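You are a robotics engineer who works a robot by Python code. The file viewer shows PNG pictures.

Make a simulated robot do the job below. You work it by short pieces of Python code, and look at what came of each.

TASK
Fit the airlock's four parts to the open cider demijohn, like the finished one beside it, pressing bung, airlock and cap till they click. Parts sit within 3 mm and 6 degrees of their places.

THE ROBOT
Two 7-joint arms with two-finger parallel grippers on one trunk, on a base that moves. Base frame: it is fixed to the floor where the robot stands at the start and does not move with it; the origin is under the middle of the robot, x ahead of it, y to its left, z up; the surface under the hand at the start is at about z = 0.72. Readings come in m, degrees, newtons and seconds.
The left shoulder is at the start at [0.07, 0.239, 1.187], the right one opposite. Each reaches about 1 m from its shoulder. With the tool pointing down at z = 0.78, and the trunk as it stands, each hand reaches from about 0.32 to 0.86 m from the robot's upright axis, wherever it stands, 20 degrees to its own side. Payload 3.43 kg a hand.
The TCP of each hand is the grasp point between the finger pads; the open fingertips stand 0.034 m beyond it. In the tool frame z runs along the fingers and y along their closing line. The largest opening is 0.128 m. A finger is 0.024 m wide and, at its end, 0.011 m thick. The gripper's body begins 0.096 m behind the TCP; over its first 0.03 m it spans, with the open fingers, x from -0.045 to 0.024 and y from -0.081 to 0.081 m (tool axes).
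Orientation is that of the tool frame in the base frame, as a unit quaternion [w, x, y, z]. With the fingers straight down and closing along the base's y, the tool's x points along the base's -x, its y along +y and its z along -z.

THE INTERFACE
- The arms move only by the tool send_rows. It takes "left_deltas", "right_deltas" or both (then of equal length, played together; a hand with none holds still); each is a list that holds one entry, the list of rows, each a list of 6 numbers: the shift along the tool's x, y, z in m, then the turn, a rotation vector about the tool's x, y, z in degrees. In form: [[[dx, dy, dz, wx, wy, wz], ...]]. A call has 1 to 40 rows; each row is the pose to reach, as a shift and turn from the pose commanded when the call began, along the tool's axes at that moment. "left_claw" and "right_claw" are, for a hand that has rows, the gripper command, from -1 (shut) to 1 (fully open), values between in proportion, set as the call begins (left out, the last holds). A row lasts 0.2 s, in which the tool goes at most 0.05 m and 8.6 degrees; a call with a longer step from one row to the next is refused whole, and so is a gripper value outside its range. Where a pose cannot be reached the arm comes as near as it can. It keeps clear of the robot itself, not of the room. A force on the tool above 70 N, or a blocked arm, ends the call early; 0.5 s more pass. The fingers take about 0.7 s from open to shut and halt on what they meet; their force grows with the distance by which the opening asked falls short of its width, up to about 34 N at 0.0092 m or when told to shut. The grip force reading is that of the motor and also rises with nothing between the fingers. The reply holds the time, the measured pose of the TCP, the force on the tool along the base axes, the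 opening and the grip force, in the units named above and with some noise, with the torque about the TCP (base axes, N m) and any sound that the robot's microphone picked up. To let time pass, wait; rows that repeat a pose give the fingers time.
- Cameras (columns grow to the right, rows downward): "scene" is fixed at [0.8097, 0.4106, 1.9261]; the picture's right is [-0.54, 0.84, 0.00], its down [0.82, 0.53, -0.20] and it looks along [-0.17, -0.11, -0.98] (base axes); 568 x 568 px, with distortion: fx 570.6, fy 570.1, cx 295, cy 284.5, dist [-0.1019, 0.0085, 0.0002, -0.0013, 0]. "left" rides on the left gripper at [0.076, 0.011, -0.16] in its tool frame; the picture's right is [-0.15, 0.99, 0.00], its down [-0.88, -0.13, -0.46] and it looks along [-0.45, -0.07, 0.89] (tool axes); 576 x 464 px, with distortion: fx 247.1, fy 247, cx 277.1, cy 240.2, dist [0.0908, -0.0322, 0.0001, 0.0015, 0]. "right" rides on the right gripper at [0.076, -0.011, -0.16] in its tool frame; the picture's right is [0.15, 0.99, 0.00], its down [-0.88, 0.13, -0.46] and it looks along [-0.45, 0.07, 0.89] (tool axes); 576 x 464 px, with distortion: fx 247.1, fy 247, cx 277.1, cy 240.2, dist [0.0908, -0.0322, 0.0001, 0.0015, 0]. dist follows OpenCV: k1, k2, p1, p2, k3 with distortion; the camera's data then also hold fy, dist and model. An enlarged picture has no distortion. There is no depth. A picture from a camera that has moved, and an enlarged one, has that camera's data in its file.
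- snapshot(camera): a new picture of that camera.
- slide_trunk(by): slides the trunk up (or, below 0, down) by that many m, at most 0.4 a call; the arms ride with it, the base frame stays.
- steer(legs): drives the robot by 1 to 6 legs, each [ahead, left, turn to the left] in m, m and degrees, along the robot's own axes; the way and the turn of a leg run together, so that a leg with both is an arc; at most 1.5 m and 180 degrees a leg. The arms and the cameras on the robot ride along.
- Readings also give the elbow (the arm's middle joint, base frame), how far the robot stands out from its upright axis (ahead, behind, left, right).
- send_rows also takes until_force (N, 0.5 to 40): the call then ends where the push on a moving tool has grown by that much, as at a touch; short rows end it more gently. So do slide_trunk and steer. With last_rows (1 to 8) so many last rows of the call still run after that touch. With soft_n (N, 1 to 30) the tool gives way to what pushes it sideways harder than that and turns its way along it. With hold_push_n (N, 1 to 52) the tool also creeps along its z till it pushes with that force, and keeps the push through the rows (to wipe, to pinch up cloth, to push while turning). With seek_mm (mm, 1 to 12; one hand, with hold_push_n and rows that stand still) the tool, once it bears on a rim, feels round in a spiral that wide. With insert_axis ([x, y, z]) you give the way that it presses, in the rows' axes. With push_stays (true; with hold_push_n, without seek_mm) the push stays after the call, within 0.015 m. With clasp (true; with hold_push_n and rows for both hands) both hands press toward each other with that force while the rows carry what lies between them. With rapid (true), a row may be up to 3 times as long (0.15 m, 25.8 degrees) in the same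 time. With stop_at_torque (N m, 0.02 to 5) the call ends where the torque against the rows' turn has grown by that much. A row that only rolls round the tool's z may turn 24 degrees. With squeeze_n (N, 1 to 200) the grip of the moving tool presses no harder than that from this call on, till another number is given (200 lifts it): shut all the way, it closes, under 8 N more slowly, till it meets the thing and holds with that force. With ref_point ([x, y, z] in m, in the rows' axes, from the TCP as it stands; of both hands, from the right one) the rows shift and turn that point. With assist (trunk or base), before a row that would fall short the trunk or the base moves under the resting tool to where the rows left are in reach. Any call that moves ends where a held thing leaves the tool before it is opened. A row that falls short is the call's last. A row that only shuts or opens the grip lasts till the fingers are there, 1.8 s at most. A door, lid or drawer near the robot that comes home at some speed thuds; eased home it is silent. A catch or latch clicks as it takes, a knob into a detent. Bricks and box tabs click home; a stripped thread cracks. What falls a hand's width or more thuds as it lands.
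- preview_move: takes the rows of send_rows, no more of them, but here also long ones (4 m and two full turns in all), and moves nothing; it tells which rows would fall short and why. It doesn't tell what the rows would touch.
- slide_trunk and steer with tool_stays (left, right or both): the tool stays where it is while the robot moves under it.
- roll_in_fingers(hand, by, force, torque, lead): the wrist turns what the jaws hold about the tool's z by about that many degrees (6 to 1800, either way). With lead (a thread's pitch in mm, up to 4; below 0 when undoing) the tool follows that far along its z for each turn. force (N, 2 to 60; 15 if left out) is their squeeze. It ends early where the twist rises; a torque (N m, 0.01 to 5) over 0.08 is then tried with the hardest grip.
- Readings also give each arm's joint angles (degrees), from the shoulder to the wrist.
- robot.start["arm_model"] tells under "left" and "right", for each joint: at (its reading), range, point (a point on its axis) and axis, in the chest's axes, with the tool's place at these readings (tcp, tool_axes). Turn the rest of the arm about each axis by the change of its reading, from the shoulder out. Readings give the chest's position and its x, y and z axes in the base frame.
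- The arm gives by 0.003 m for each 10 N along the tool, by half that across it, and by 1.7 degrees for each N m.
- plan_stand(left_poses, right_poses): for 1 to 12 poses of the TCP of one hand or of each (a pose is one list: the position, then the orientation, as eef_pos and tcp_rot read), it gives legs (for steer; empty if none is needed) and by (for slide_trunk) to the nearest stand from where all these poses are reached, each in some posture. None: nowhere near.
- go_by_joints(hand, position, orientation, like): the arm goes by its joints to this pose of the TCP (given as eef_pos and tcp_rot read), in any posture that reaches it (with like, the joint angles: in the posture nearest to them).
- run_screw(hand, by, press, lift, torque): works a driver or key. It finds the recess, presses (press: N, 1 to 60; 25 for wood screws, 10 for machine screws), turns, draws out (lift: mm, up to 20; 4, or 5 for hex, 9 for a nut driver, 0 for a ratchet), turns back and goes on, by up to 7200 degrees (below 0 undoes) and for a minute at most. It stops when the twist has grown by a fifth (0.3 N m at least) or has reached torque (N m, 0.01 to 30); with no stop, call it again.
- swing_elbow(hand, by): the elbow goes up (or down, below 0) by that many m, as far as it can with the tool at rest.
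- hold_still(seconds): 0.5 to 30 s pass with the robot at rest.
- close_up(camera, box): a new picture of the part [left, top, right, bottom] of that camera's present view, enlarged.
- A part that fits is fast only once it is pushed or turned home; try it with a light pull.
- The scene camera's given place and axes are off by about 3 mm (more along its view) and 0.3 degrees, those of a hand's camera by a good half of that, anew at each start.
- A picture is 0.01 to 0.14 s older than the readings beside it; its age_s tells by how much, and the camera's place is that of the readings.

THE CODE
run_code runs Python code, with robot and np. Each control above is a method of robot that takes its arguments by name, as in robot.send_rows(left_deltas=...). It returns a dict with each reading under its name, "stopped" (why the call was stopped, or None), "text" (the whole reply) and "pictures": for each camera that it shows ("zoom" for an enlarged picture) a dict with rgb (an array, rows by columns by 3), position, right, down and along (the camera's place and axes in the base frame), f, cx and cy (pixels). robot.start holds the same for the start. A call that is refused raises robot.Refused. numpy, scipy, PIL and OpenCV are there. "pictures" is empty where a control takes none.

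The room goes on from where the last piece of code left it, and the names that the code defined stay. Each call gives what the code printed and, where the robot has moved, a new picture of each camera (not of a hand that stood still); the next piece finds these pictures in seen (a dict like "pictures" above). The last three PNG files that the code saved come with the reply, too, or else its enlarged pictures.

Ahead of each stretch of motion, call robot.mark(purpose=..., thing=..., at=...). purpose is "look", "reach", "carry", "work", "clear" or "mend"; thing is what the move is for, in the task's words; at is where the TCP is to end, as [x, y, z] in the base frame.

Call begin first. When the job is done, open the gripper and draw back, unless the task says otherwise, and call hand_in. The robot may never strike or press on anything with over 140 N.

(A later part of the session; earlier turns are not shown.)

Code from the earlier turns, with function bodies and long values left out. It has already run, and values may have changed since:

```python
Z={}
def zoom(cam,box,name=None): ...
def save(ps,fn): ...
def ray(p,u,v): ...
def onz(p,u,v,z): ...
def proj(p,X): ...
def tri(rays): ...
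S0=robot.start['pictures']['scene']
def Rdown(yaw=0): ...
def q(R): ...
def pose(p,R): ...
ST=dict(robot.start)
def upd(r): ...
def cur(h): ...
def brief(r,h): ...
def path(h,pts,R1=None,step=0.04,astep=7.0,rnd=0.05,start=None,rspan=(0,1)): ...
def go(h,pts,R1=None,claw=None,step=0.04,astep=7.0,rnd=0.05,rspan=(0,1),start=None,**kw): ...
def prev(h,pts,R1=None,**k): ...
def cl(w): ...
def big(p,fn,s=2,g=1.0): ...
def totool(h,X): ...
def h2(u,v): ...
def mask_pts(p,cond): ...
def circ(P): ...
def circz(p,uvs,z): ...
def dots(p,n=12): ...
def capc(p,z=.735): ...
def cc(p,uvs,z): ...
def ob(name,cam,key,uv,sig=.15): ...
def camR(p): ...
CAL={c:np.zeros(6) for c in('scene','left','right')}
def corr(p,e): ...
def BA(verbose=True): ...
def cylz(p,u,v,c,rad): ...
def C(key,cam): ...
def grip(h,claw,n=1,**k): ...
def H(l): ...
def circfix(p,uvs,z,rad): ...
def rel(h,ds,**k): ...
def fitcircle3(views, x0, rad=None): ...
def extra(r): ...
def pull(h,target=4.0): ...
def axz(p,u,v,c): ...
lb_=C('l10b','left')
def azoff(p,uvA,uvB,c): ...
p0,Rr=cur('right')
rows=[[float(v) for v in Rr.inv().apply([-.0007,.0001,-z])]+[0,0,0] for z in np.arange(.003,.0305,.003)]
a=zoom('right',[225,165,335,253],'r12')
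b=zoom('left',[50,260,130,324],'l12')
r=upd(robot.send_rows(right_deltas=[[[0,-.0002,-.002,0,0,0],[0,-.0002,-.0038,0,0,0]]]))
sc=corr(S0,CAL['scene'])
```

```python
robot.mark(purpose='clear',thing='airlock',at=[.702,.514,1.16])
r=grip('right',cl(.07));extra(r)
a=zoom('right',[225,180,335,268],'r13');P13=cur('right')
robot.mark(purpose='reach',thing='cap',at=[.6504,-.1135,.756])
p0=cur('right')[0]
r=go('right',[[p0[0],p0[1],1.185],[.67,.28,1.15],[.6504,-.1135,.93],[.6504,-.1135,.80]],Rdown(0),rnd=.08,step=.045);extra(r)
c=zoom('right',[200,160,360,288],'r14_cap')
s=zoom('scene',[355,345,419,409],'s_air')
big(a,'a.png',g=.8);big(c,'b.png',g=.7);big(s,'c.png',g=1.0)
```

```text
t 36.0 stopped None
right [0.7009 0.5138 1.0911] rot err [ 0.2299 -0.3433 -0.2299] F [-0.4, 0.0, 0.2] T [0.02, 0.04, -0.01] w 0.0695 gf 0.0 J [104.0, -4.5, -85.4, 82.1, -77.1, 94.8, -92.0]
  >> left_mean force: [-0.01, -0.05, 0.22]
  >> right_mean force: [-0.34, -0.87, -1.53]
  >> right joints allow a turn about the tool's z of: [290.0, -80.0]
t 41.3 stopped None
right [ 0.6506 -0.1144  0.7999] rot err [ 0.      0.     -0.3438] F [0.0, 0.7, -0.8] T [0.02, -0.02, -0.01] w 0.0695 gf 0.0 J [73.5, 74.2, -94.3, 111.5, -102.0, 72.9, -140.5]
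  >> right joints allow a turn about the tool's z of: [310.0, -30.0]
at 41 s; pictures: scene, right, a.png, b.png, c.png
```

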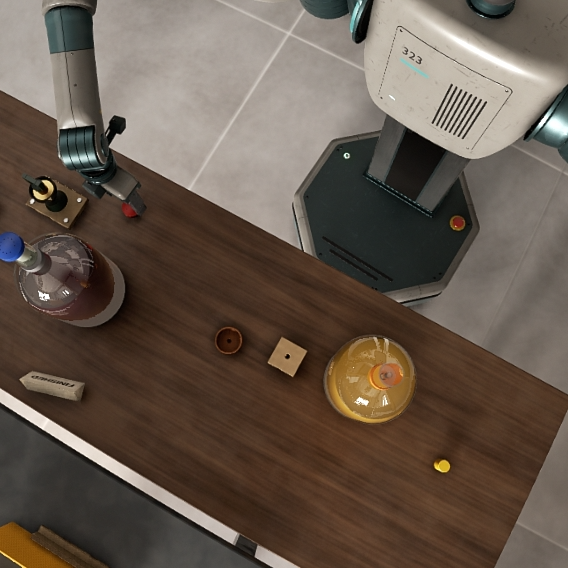

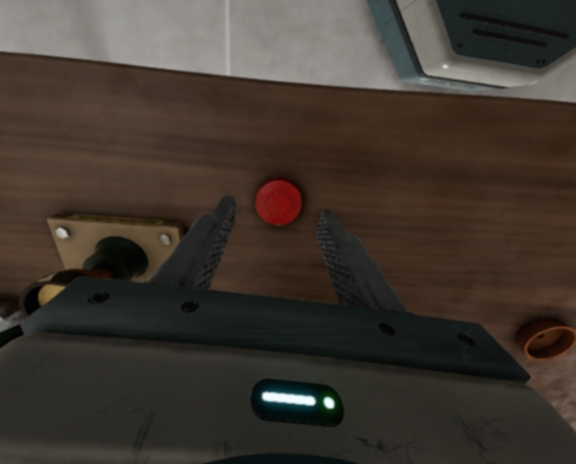

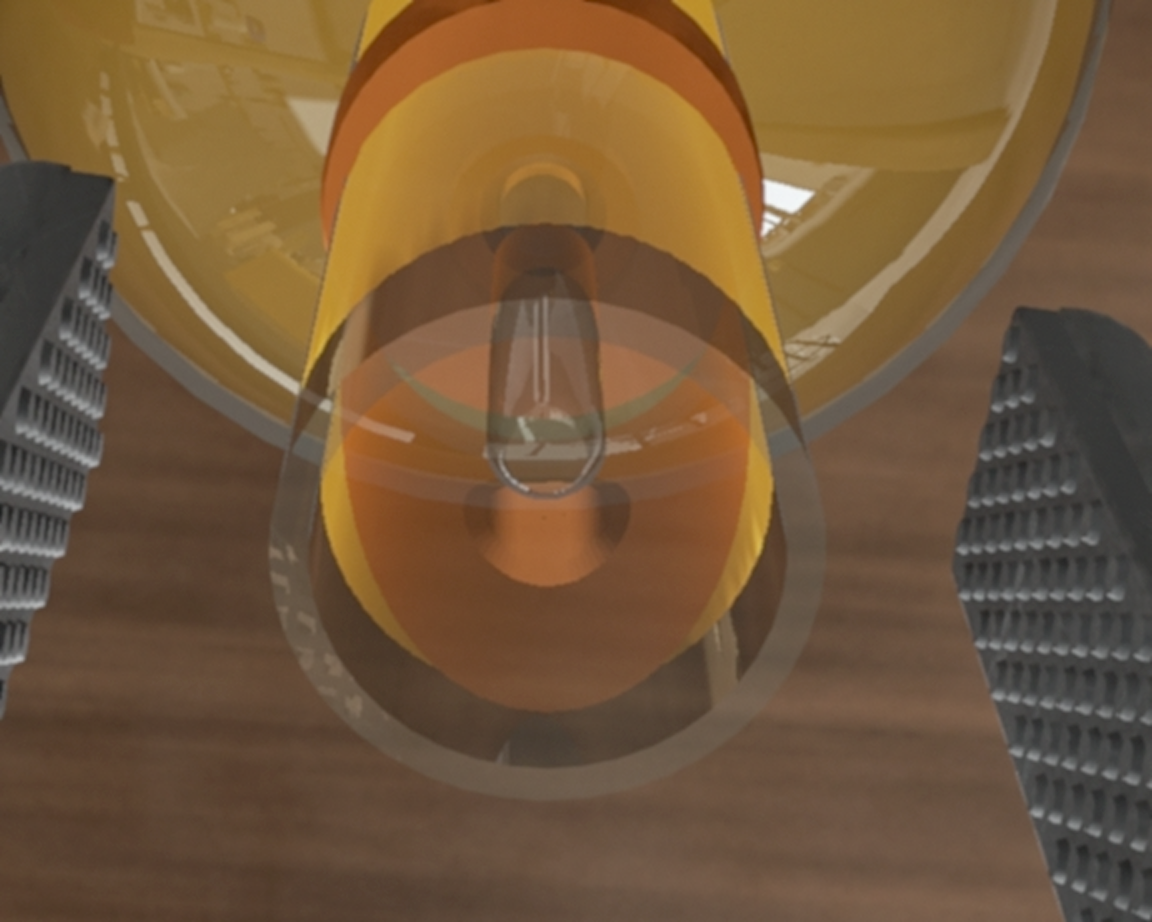

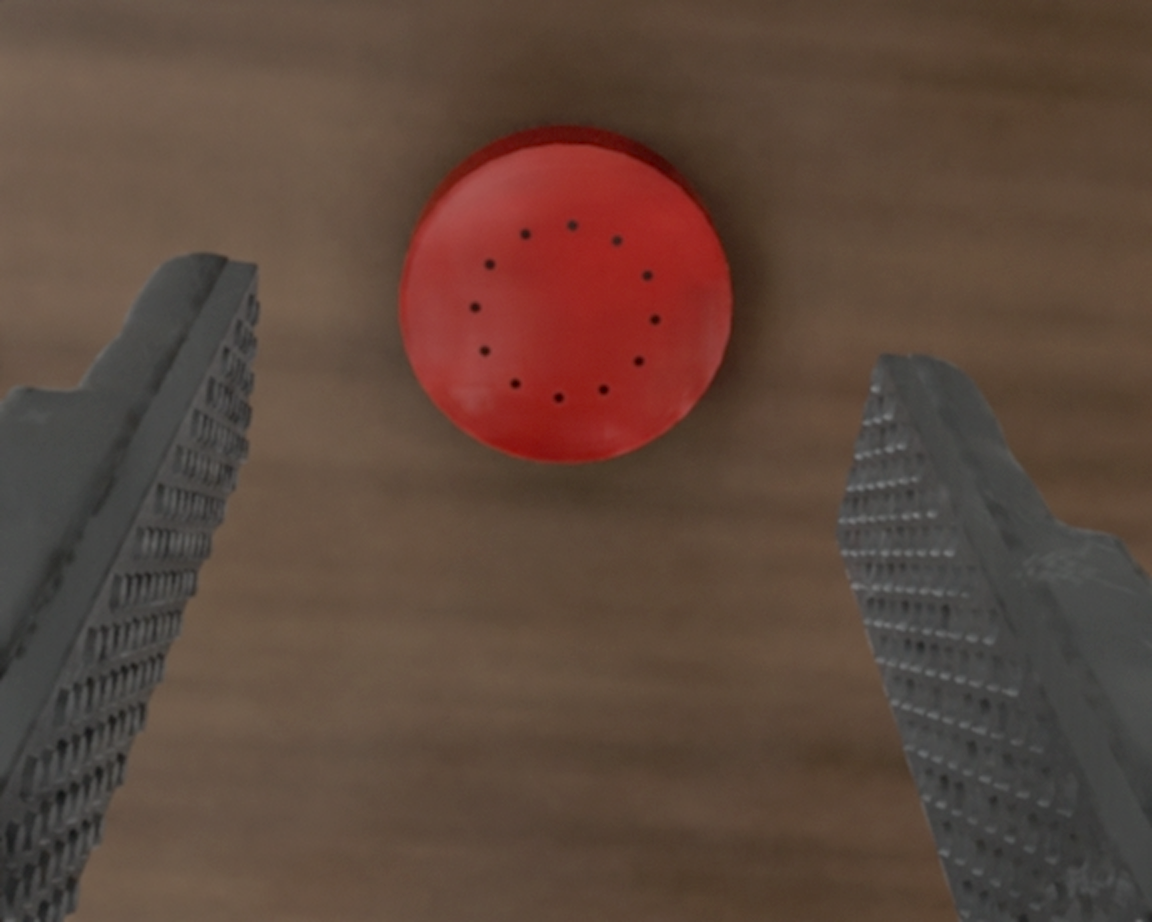

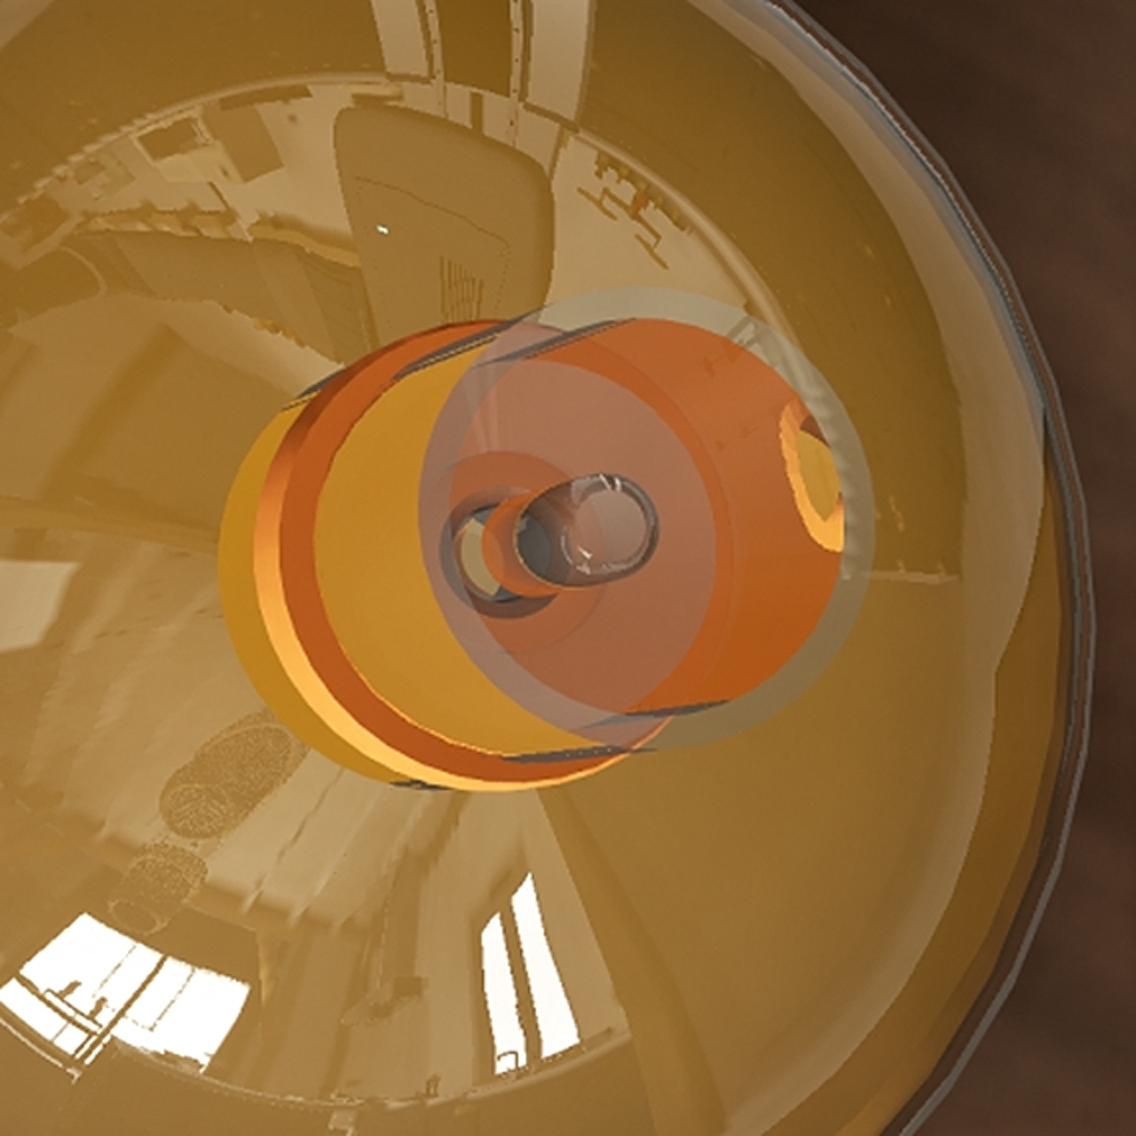

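```python
sa_rim=H([(418,520),(875,520),(646,286),(646,752),(808,355),(808,685),(484,685),(484,355)])
r13=H([(268,555),(826,555),(548,297),(548,800),(350,728),(745,728),(365,360),(730,362)])
ob('top','scene','s_air',cc(Z['s_air'],sa_rim,1.091));ob('top','right','r13',cc(Z['r13'],r13,1.091))
ob('cap','right','r14_cap',cc(Z['r14_cap'],H([(573,225),(617,240),(647,275),(655,320),(639,361),(603,390),(559,398),(515,383),(485,351),(475,307),(490,264),(525,234)]),.731))
PT=BA()
sa=C('s_air','scene');print('rim',circz(sa,sa_rim,1.0915),'tube',onz(sa,*h2(607,525),1.073),'bung',circz(C('s_bung','scene'),[(184,277),(410,277),(297,161),(297,393)],1.017))
p14=C('r14_cap','right')
tips=np.array([onz(p14,*h2(*uv),p14['position'][2]-.194) for uv in [(258,265),(879,354),(837,535),(249,452)]]);print('tips',tips.mean(0),p14['position'])
ctop=H([(399,305),(733,305),(566,143),(566,464),(450,418),(683,418),(450,190),(683,190)])
for z in(.729,.731,.733):print(z,circz(p14,ctop,z))
```

```text
[0.7035 0.5094] 0.019056367308623805 0.000238045019304671
[0.7027 0.5144] 0.019053329192785674 7.069944495420229e-05
[ 0.6505 -0.1136] 0.011994067645499481 2.713293296449892e-05
chi2 45.95487140798654 n 56
scene [ 2.0091 -2.4392  1.2134] [-0.1308  0.2723  0.0216]
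left [ 0.8737 -0.2262 -0.1197] [ 0.0336 -0.0533 -0.0597]
right [-1.0525 -0.6388 -1.0679] [0.0389 0.2011 0.0489]
left [0.3205 0.4722 1.3225] [ 0.078  -0.1587 -0.0738] [ 0.0375  0.     -0.0015]
left [0.4905 0.8227 1.3234] [0.2558 0.1947 0.2421] [-0.0329  0.0421 -0.0243]
left [0.4911 0.8241 1.3237] [-0.2599 -0.0552 -0.1723] [ 0.0024 -0.0532  0.0135]
right [0.4784 0.0141 1.3165] [ 0.1257 -0.0156  0.15  ] [ 0.0115  0.0295 -0.0291]
right [0.5431 0.0675 0.9295] [-0.4939  0.1086  0.0057] [-0.0077 -0.035  -0.0027]
right [0.5468 0.0593 0.9912] [ 0.1461 -0.4808 -0.0939] [0.0482 0.0083 0.0789]
right [ 0.5743 -0.1255  0.9587] [0.061  0.2467 0.0357] [-0.0216  0.0052  0.0009]
right [0.6202 0.4588 1.2329] [0.1045 0.4058 0.0618] [-0.0216  0.0403 -0.026 ]
right [0.6253 0.5035 1.2003] [-0.2295 -0.3436 -0.0262] [ 0.0246 -0.0163 -0.0013]
right [0.6258 0.5028 1.2506] [0.0428 0.0106 0.0001] [-0.0007  0.0027  0.0001]
right [0.6837 0.4059 1.051 ] [ 0.1542  0.0142 -0.1686] [-0.0246  0.0069 -0.0107]
b1 [0.7133 0.3248 0.7505] [0.6682 0.6874 1.5897]
b1low [0.7129 0.3254 0.7194] [1.3899 1.6032 2.295 ]
b2 [0.709  0.3845 0.751 ] [0.7163 0.7183 1.6225]
b3 [0.7686 0.3882 0.7513] [0.7975 0.6761 2.1053]
bung [0.6183 0.0761 0.747 ] [0.6597 0.6657 1.6302]
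bung3 [0.6961 0.4699 1.0498] [0.703  0.6327 1.5118]
cap [ 0.6502 -0.1137  0.7301] [0.6794 0.697  1.5945]
float [0.7567 0.7415 0.7537] [0.898  0.8971 1.957 ]
hole [0.7403 0.3565 0.751 ] [0.9459 1.0273 1.7436]
neck [0.6997 0.5137 1.0054] [0.6614 0.6321 1.4909]
pot [0.7787 0.2342 0.7226] [0.67   0.6938 1.6301]
rim [0.7406 0.3565 0.8254] [0.6371 0.6498 1.5503]
seat [0.7003 0.5141 1.0174] [0.6925 0.6593 1.6047]
top [0.7003 0.5136 1.0944] [0.6826 0.6619 1.7871]
[('neck', 'left', [2.1, 1.2]), ('seat', 'scene', [0.5, 1.6])]
rim (array([0.6999, 0.514 ]), np.float64(0.019048408472540412), np.float64(0.0002354638475338471)) tube [0.6998 0.5138 1.073 ] bung (array([0.6999, 0.5142]), np.float64(0.020547558340993456), np.float64(0.00014058646801047318))
tips [ 0.6491 -0.115   0.7654] [ 0.5734 -0.1267  0.9594]
0.729 (array([ 0.6498, -0.1137]), np.float64(0.022373145660126135), np.float64(6.656053520812519e-05))
0.731 (array([ 0.6492, -0.1138]), np.float64(0.02217890115994242), np.float64(6.598265411400726e-05))
0.733 (array([ 0.6485, -0.114 ]), np.float64(0.02198465665977737), np.float64(6.540477301991538e-05))
at 41 s; pictures: none, as the robot has not moved
```

```python
robot.mark(purpose='reach',thing='cap',at=[.6506,-.1135,.756])
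r=rel('right',[[.0002,.001,-.02],[.0002,.001,-.044]],step=.012,until_force=4);extra(r)
if r['stopped'] is None and ST['right_wrist_force'][2]<2:
    r=grip('right',-1);extra(r)
c=zoom('right',[200,160,360,288],'r15_cap');P15=cur('right')
big(c,'a.png',g=.7);print(c['position'])
```

```text
t 43.6 stopped None
right [ 0.6514 -0.1116  0.7563] rot err [ 0.      0.     -0.3438] F [0.1, -0.3, 0.6] T [0.02, 0.0, 0.0] w 0.0695 gf 0.0 J [69.3, 71.9, -95.5, 108.6, -105.0, 68.3, -139.9]
  >> right joints allow a turn about the tool's z of: [310.0, -30.0]
t 44.5 stopped None
right [ 0.6515 -0.1115  0.7558] rot err [-0.0005  0.2292 -0.2292] F [-0.9, -0.3, 0.5] T [0.02, -0.01, -0.03] w 0.0434 gf 33.7 J [69.2, 71.8, -95.5, 108.4, -104.9, 68.4, -140.2]
  >> left_mean force: [0.04, -0.1, -0.09]
  >> right_mean force: [0.1, 0.02, 0.14]
  >> right joints allow a turn about the tool's z of: [310.0, -30.0]
[ 0.5761 -0.1234  0.9154]
at 45 s; pictures: scene, right, a.png
```

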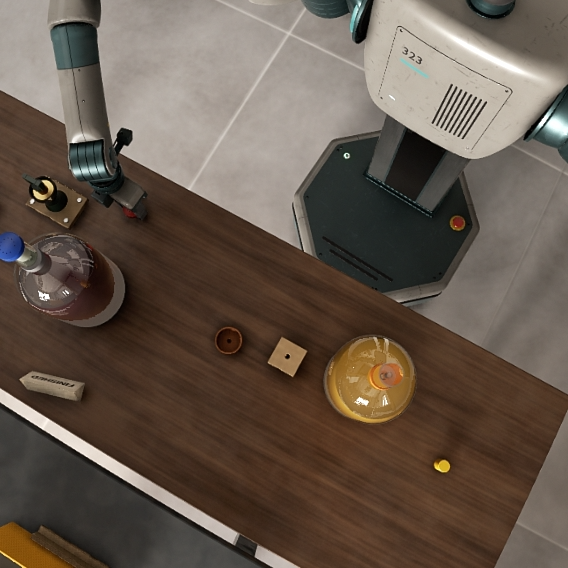

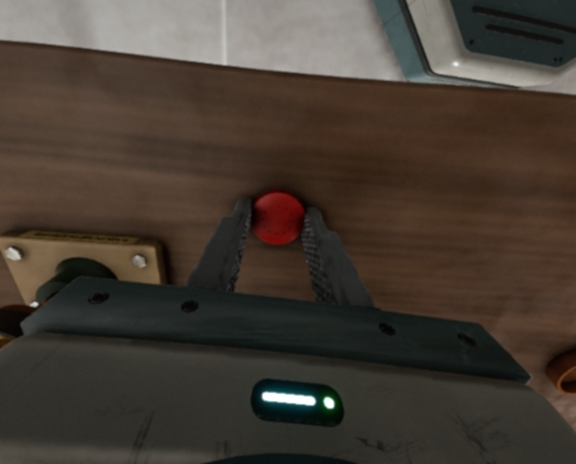

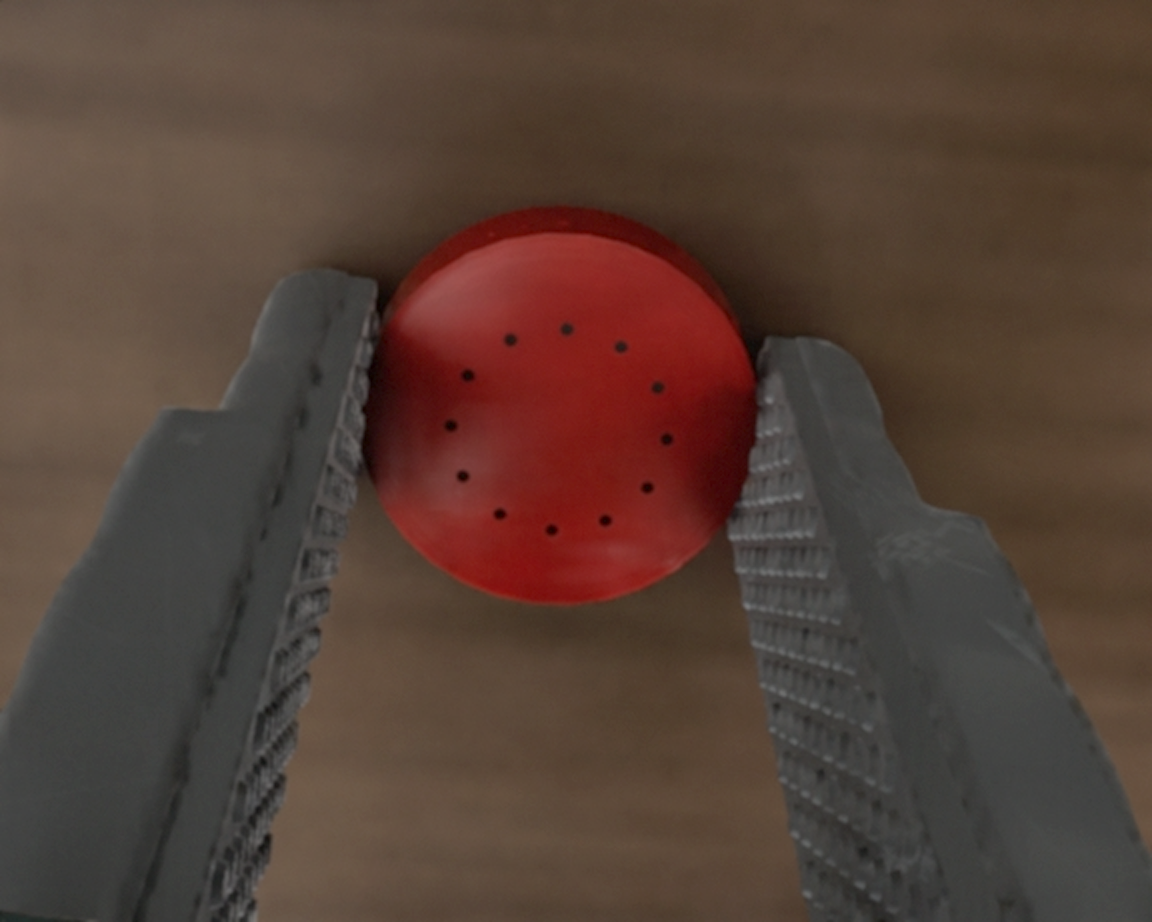

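```python
robot.mark(purpose='carry',thing='cap',at=[.69,.28,1.2])
p0=cur('right')[0]
r=go('right',[[p0[0],p0[1],.88],[.69,.28,1.2]],Rdown(0),rnd=.08,step=.045);extra(r)
robot.mark(purpose='reach',thing='float',at=[.7567,.7415,.779])
r=upd(robot.slide_trunk(by=-.07,tool_stays='right'));brief(r,'left');brief(r,'right');extra(r)
prev('left',[[.7567,.7415,.93],[.7567,.7415,.765]],Rdown(0),rnd=.1)
a=zoom('right',[440,190,550,278],'r16');big(a,'a.png',g=.8)
```

```text
t 48.9 stopped None
right [0.6859 0.2809 1.1997] rot err [-0.0001  0.1146 -0.1146] F [-0.4, -0.8, 0.5] T [0.0, -0.01, 0.03] w 0.0434 gf 34.0 J [116.3, 25.1, -85.5, 102.2, -63.1, 99.5, -99.7]
  >> right joints allow a turn about the tool's z of: [310.0, -70.0]
t 50.5 stopped None
left [0.5681 0.8124 1.0941] rot err [-0.1146  0.      0.    ] F [0.3, 0.2, -0.5] T [0.03, 0.02, 0.02] w 0.1281 gf 0.1 J [1.9, 116.3, 14.5, 120.1, 120.8, -89.9, 33.1]
t 50.5 stopped None
right [0.6866 0.2801 1.1994] rot err [-0.0002  0.2292 -0.1146] F [0.9, 0.0, -0.3] T [0.02, 0.03, -0.01] w 0.0434 gf 33.8 J [121.3, 23.2, -83.2, 94.4, -58.8, 105.4, -102.7]
every row is in reach
at 51 s; pictures: scene, right, left, a.png
```

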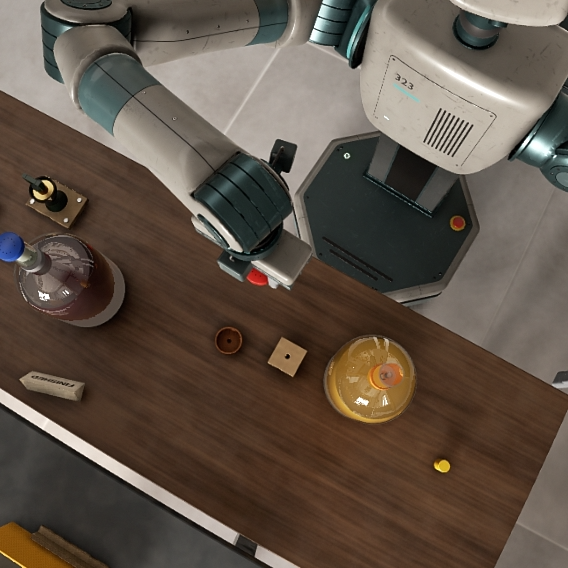

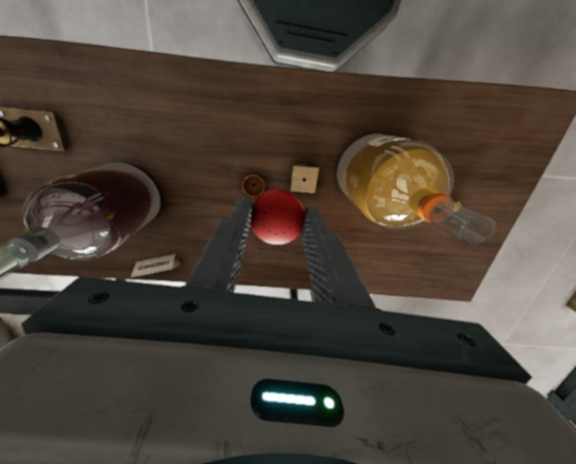

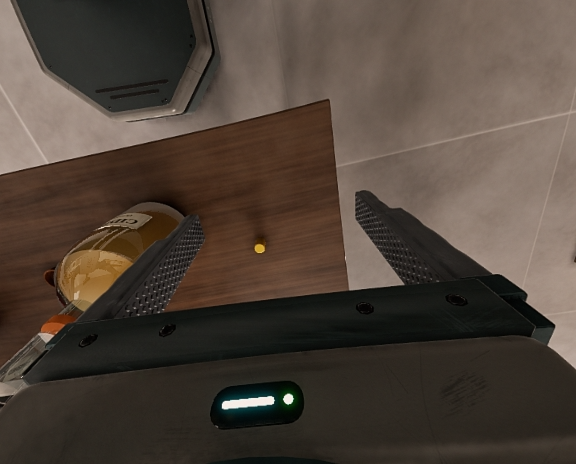

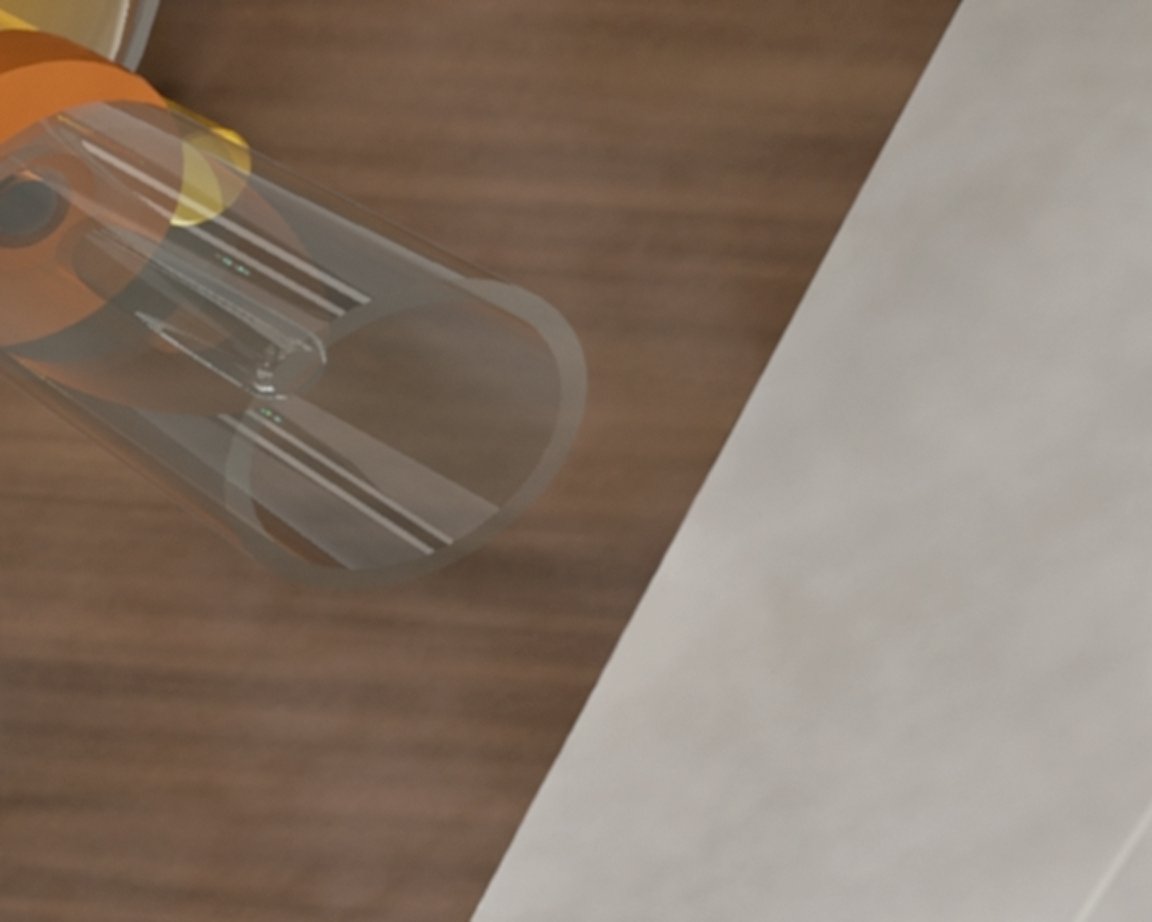

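```python
a=zoom('right',[0,222,70,278],'r16_fin');big(a,'a.png',g=.8)
r=go('left',[[.7567,.7415,.93],[.7567,.7415,.815]],Rdown(0),rnd=.1,claw=cl(.05));extra(r)
c=zoom('left',[215,160,335,256],'l17');big(c,'b.png',g=.7)
```

```text
t 54.2 stopped None
left [0.7515 0.7393 0.8129] rot err [0.     0.2292 0.    ] F [0.5, 0.2, -0.3] T [0.0, -0.01, 0.01] w 0.0501 gf 0.1 J [-56.7, 136.9, 25.3, 102.7, 110.3, -48.0, 37.9]
  >> left joints allow a turn about the tool's z of: [210.0, -140.0]
at 54 s; pictures: scene, left, a.png, b.png
```

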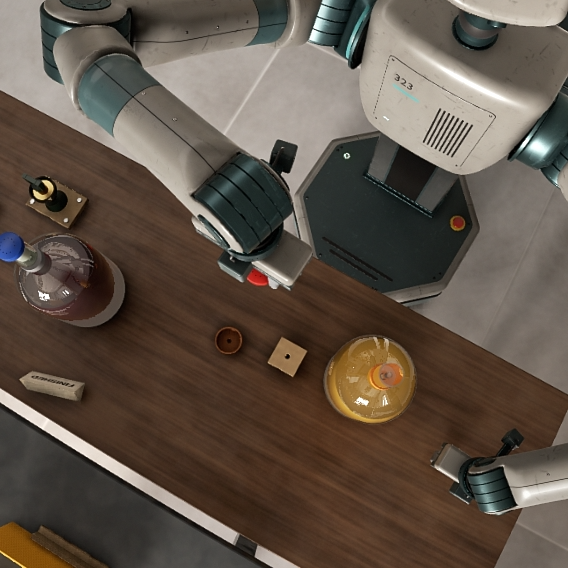

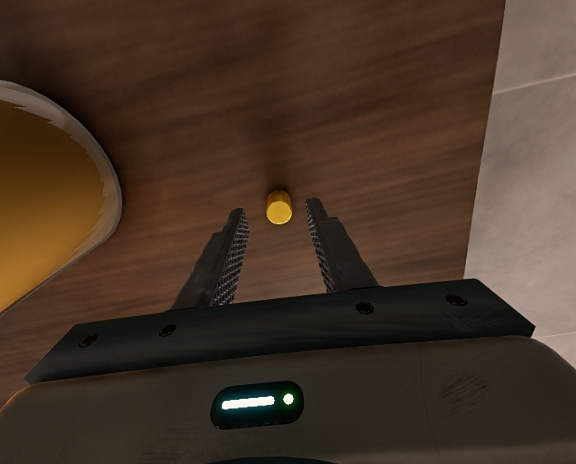

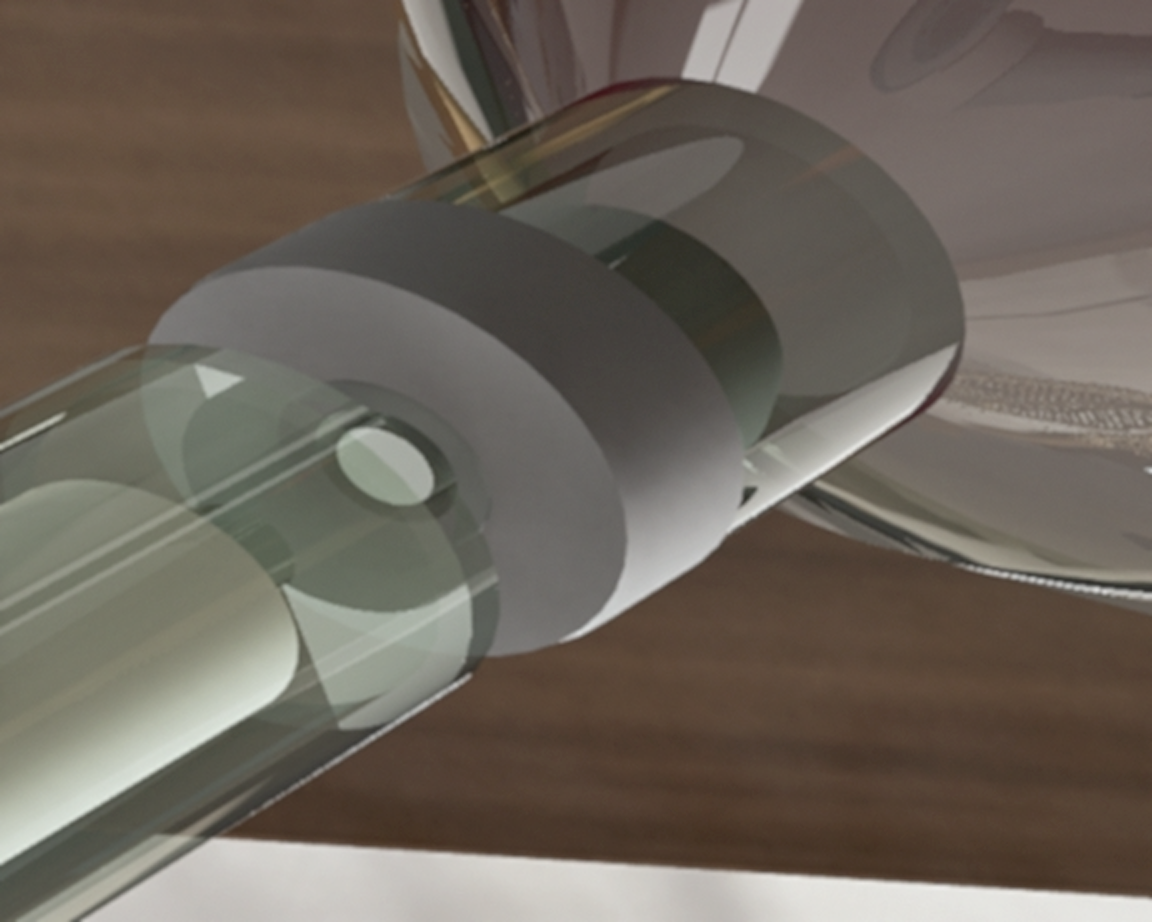

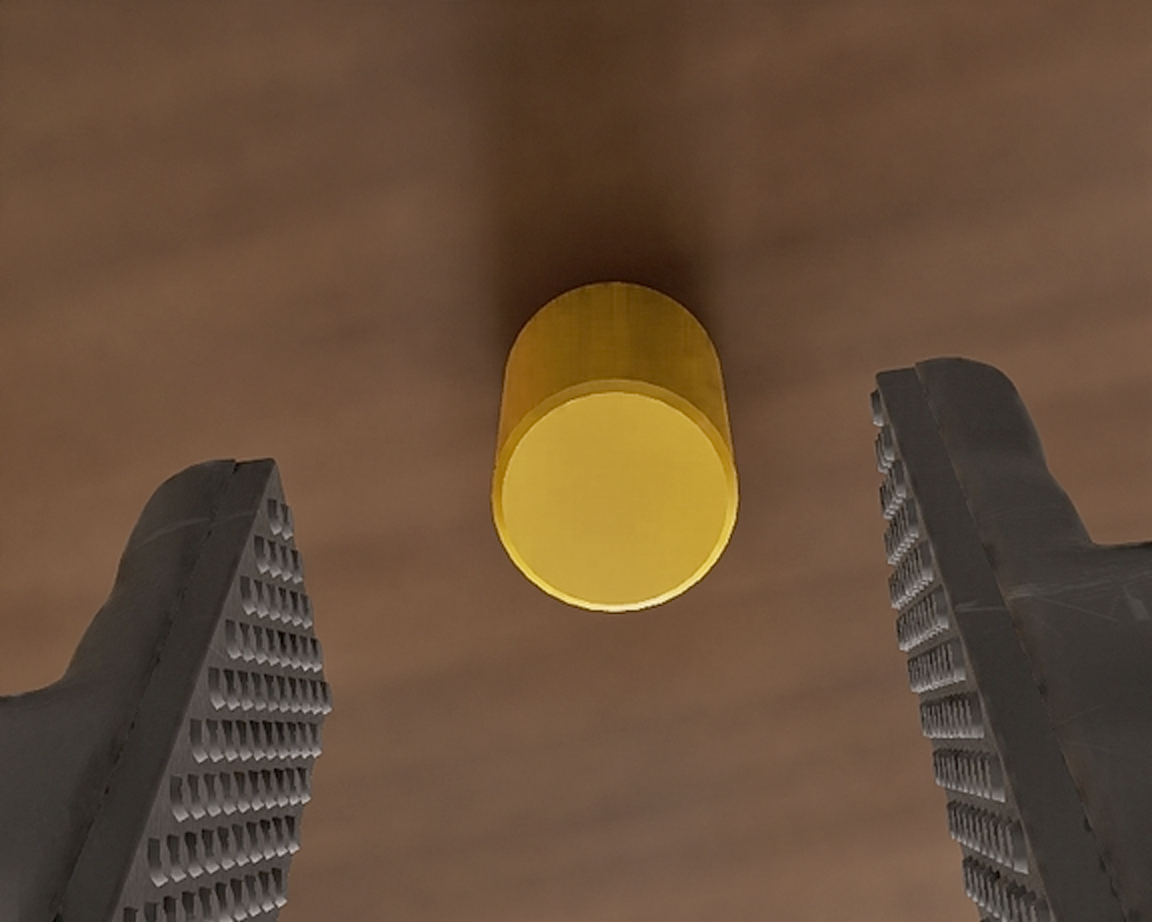

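```python
ft=H([(504,498),(727,498),(616,391),(615,604),(536,573),(694,573),(538,422),(694,422)])
ob('float','left','l17',cc(Z['l17'],ft,.7537))
r16=H([(587,385),(490,280),(560,312),(345,588),(224,490),(255,555),(520,520),(420,288)])
ob('top','right','r16',cc(Z['r16'],r16,1.0915),.25)
PT=BA()
l17=C('l17','left');print(l17['position'])
print('float',circz(l17,ft,PT['float'][2]),'foot',cylz(l17,*h2(615,282),circz(l17,ft,PT['float'][2])[0],.012))
for dz in(.192,.194,.196):
    t=np.array([onz(l17,*h2(*uv),l17['position'][2]-dz) for uv in [(274,459),(876,373)]]);print(dz,t.mean(0)+[.012,0,0],np.linalg.norm(t[0]-t[1]))
```

```text
[0.7568 0.7401] 0.010913397892577234 5.1405597856129213e-05
[0.7021 0.5122] 0.01882841778864246 0.0002056881454007377
chi2 51.390937800016026 n 60
scene [ 0.6218 -1.1247  0.9503] [-0.0645  0.3436  0.0156]
left [ 1.5497 -0.1247  0.2834] [ 0.0206 -0.0952 -0.034 ]
right [-1.103  -0.6299 -1.4942] [0.0364 0.2364 0.0684]
left [0.3205 0.4722 1.3225] [ 0.0705 -0.1558 -0.0977] [ 0.0358 -0.0058  0.0027]
left [0.4905 0.8227 1.3234] [0.1915 0.1873 0.2622] [-0.0353  0.0271 -0.028 ]
left [0.4911 0.8241 1.3237] [-0.2545 -0.0936 -0.1602] [ 0.0081 -0.0513  0.0171]
left [0.6758 0.7503 0.9727] [0.1237 0.0516 0.005 ] [-0.0043  0.0102  0.0012]
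right [0.4784 0.0141 1.3165] [ 0.0644 -0.0095  0.1595] [ 0.0097  0.0162 -0.0307]
right [0.5431 0.0675 0.9295] [-0.462   0.1324  0.008 ] [-0.0095 -0.0328 -0.0026]
right [0.5468 0.0593 0.9912] [ 0.1505 -0.4554 -0.0019] [0.0471 0.0054 0.0816]
right [ 0.5743 -0.1255  0.9587] [0.0755 0.2421 0.0349] [-0.0212  0.0065  0.0011]
right [0.6116 0.2681 1.3595] [ 0.2734  0.0157 -0.2131] [-0.0009  0.0466  0.0022]
right [0.6202 0.4588 1.2329] [-0.0296  0.5008  0.1442] [-0.0277  0.0279 -0.0262]
right [0.6253 0.5035 1.2003] [-0.2734 -0.2859 -0.0213] [ 0.0205 -0.0195 -0.0016]
right [0.6258 0.5028 1.2506] [ 0.0143 -0.2743 -0.0075] [ 0.0173  0.0009 -0.    ]
right [0.6837 0.4059 1.051 ] [ 0.0933  0.081  -0.1521] [-0.0279 -0.0024 -0.0098]
b1 [0.7132 0.3249 0.751 ] [0.647  0.663  1.5518]
b1low [0.7128 0.3256 0.7198] [1.3766 1.5915 2.2673]
b2 [0.709  0.3846 0.7515] [0.6921 0.6932 1.5844]
b3 [0.7685 0.3883 0.7518] [0.7721 0.653  2.073 ]
bung [0.6182 0.0762 0.7472] [0.6518 0.6509 1.5993]
bung3 [0.6963 0.4699 1.0496] [0.6892 0.6246 1.4967]
cap [ 0.6501 -0.1136  0.7303] [0.6758 0.6841 1.5537]
float [0.7567 0.7415 0.7543] [0.8315 0.8226 1.8925]
hole [0.7402 0.3565 0.7515] [0.928  1.0116 1.7086]
neck [0.7    0.5138 1.0051] [0.6382 0.6224 1.475 ]
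pot [0.7786 0.2343 0.723 ] [0.648  0.6737 1.5691]
rim [0.7405 0.3566 0.8259] [0.6207 0.6295 1.5127]
seat [0.7006 0.5141 1.0169] [0.6735 0.6524 1.5873]
top [0.7007 0.5137 1.0927] [0.6474 0.6513 1.5889]
[('neck', 'left', [2.2, 1.1]), ('seat', 'scene', [0.6, 1.5])]
[0.676  0.7518 0.9724]
float (array([0.7566, 0.7413]), np.float64(0.010866579754351171), np.float64(5.126965837429163e-05)) foot [0.7197, 0.6321]
0.192 [0.751  0.7401 0.7804] 0.051102521969222194
0.194 [0.7517 0.7399 0.7784] 0.051634839906401726
0.196 [0.7523 0.7398 0.7764] 0.05216715784358103
at 54 s; pictures: none, as the robot has not moved
```

```python
r=rel('left',[[.0047,.0013,-.018],[.0047,.0013,-.0328]],step=.015,rnd=.008);extra(r)
c=zoom('left',[215,160,335,256],'l18');print(c['position'])
p=cur('left')[0]
if abs(p[0]-.7565)<.002 and abs(p[1]-.7408)<.003 and abs(p[2]-.7797)<.0018:
    r=grip('left',-1,squeeze_n=14);extra(r)
c=zoom('left',[215,160,335,256],'l19');big(c,'b.png',g=.7);print(c['position']);P19=cur('left')
```

```text
t 55.6 stopped None
left [0.7587 0.7414 0.783 ] rot err [0.     0.2292 0.    ] F [-0.3, -0.3, 0.0] T [0.0, -0.01, 0.02] w 0.0501 gf 0.0 J [-60.9, 137.8, 25.6, 100.3, 109.4, -45.5, 37.7]
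  >> left joints allow a turn about the tool's z of: [210.0, -140.0]
[0.6833 0.7518 0.9427]
[0.6833 0.7518 0.9427]
at 56 s; pictures: scene, left, b.png
```

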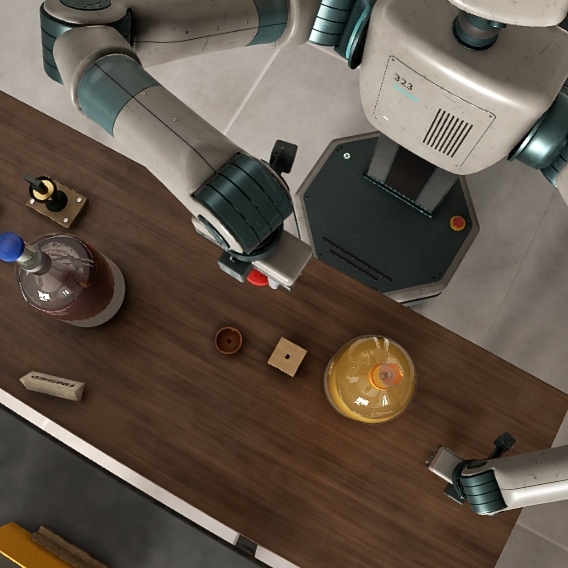

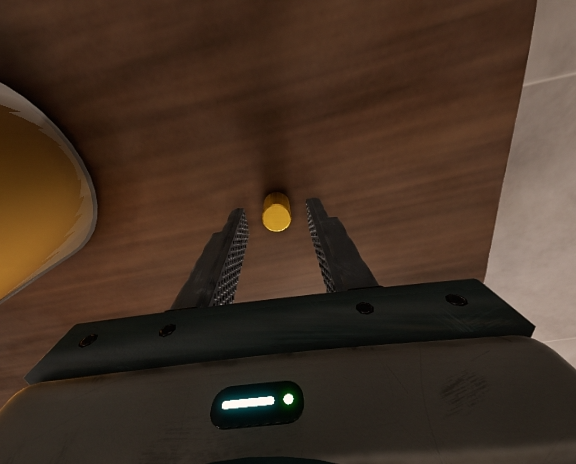

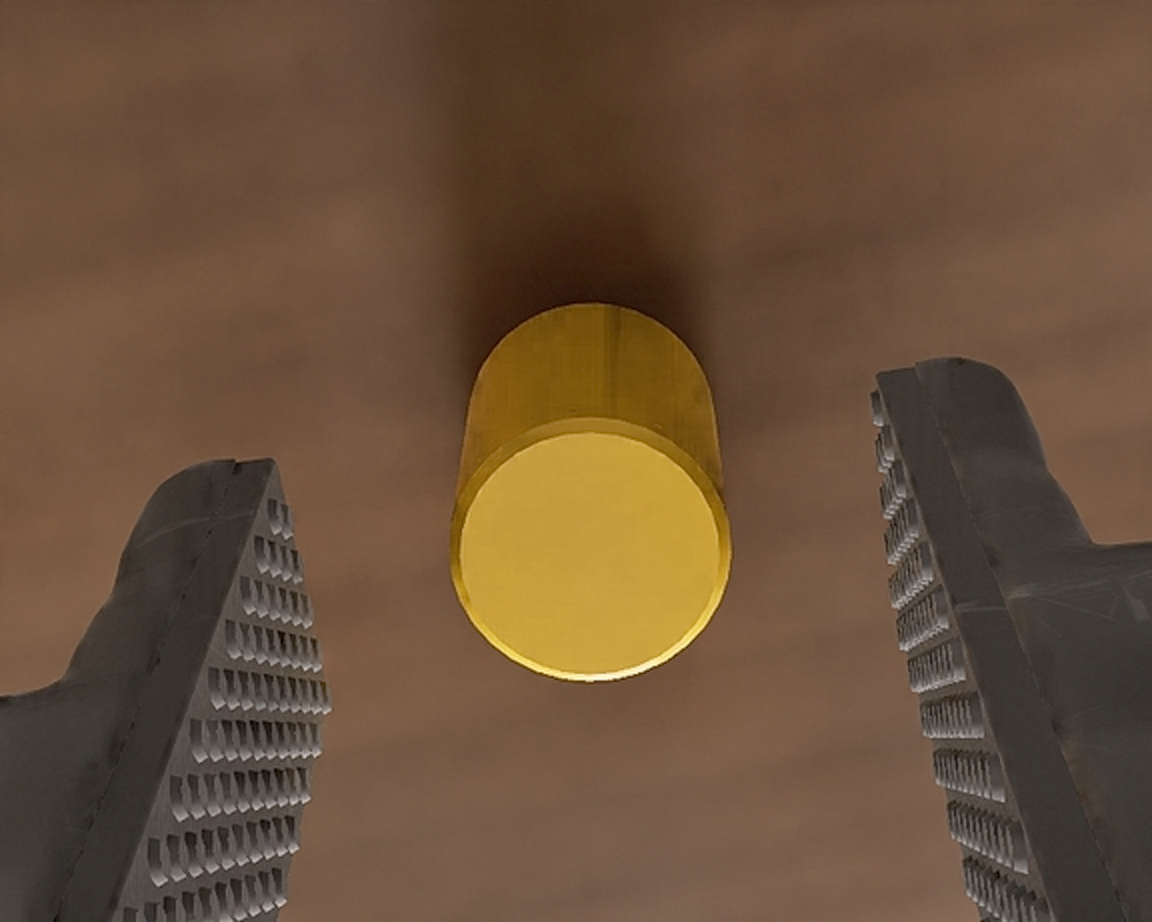

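```python
r=upd(robot.send_rows(left_deltas=[[[.0014,0,.003,0,0,0]]],left_claw=cl(.036)));brief(r,'left')
r=grip('left',-1,squeeze_n=14);extra(r)
c=zoom('left',[215,160,335,256],'l19');big(c,'b.png',g=.7);print(c['position']);P19=cur('left')
prev('left',[[.757,.7414,1.0],[.74,.68,1.19],[.7006,.514,1.19],[.7006,.514,1.125]],Rdown(0),rnd=.08)
```

```text
t 56.4 stopped None
left [0.7578 0.7409 0.7795] rot err [0.     0.3438 0.    ] F [-0.4, -0.3, 0.6] T [-0.01, 0.0, -0.02] w 0.0357 gf 0.0 J [-61.3, 137.7, 25.5, 100.3, 109.2, -45.2, 37.8]
t 57.7 stopped None
left [0.7579 0.7406 0.7798] rot err [0.0002 0.2292 0.1146] F [-0.4, -0.3, 1.2] T [-0.03, 0.01, 0.03] w 0.0234 gf 11.5 J [-61.2, 137.7, 25.5, 100.4, 109.1, -45.1, 38.0]
  >> left_mean force: [0.05, -0.03, 0.31]
  >> right_mean force: [0.37, -0.01, 0.12]
  >> left joints allow a turn about the tool's z of: [210.0, -140.0]
[0.6803 0.7526 0.9396]
every row is in reach
at 58 s; pictures: scene, left, b.png
```

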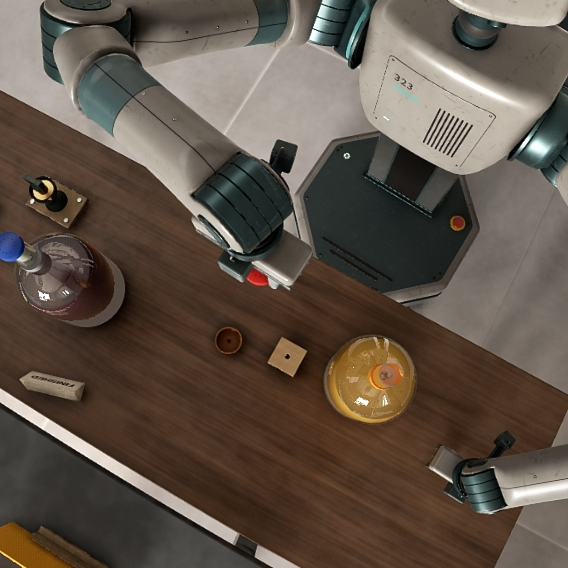

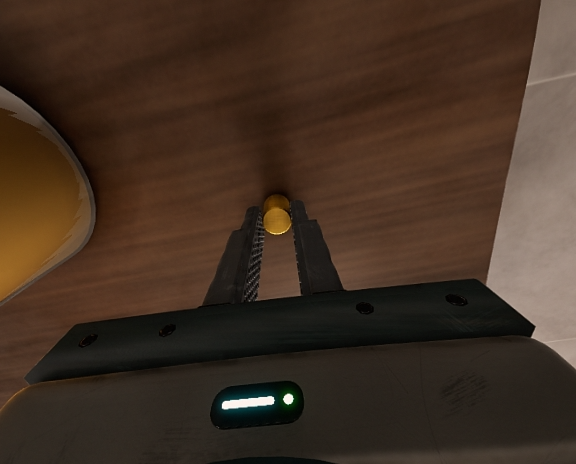

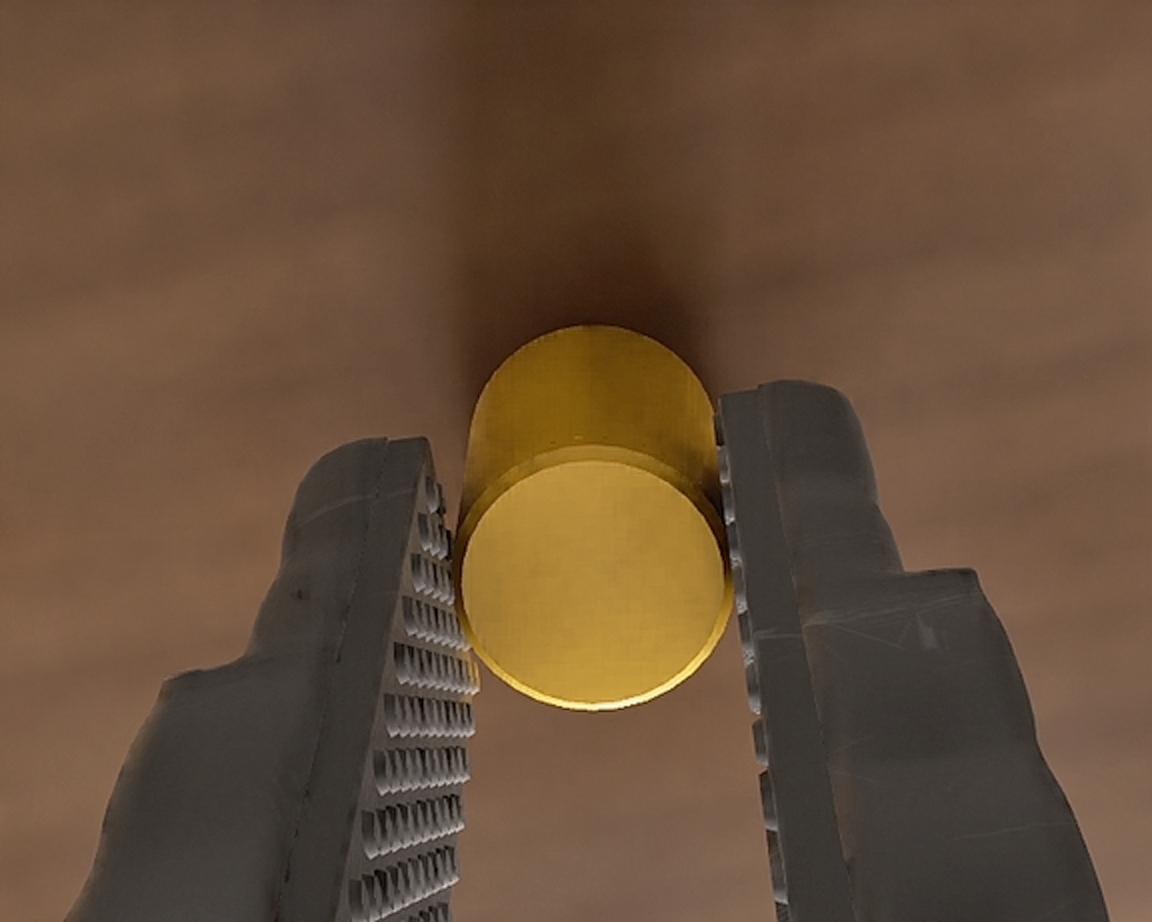

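```python
robot.mark(purpose='carry',thing='float',at=[.7006,.514,1.128])
r=go('left',[[.757,.741,1.0],[.74,.68,1.195],[.7006,.514,1.195],[.7006,.514,1.167]],Rdown(0),rnd=.08,step=.045);extra(r)
a=zoom('left',[215,160,335,256],'l20');big(a,'a.png',g=.7)
b=zoom('right',[440,190,550,278],'r20');big(b,'b.png',g=.8)
```

```text
t 61.5 stopped None
left [0.6972 0.515  1.1677] rot err [0.0002 0.2292 0.1146] F [0.5, -0.2, 0.4] T [-0.01, 0.01, 0.0] w 0.0234 gf 11.9 J [-46.7, 146.3, 74.4, 100.7, 126.3, -93.5, 63.2]
  >> left joints allow a turn about the tool's z of: [240.0, -110.0]
at 61 s; pictures: scene, left, a.png, b.png
```

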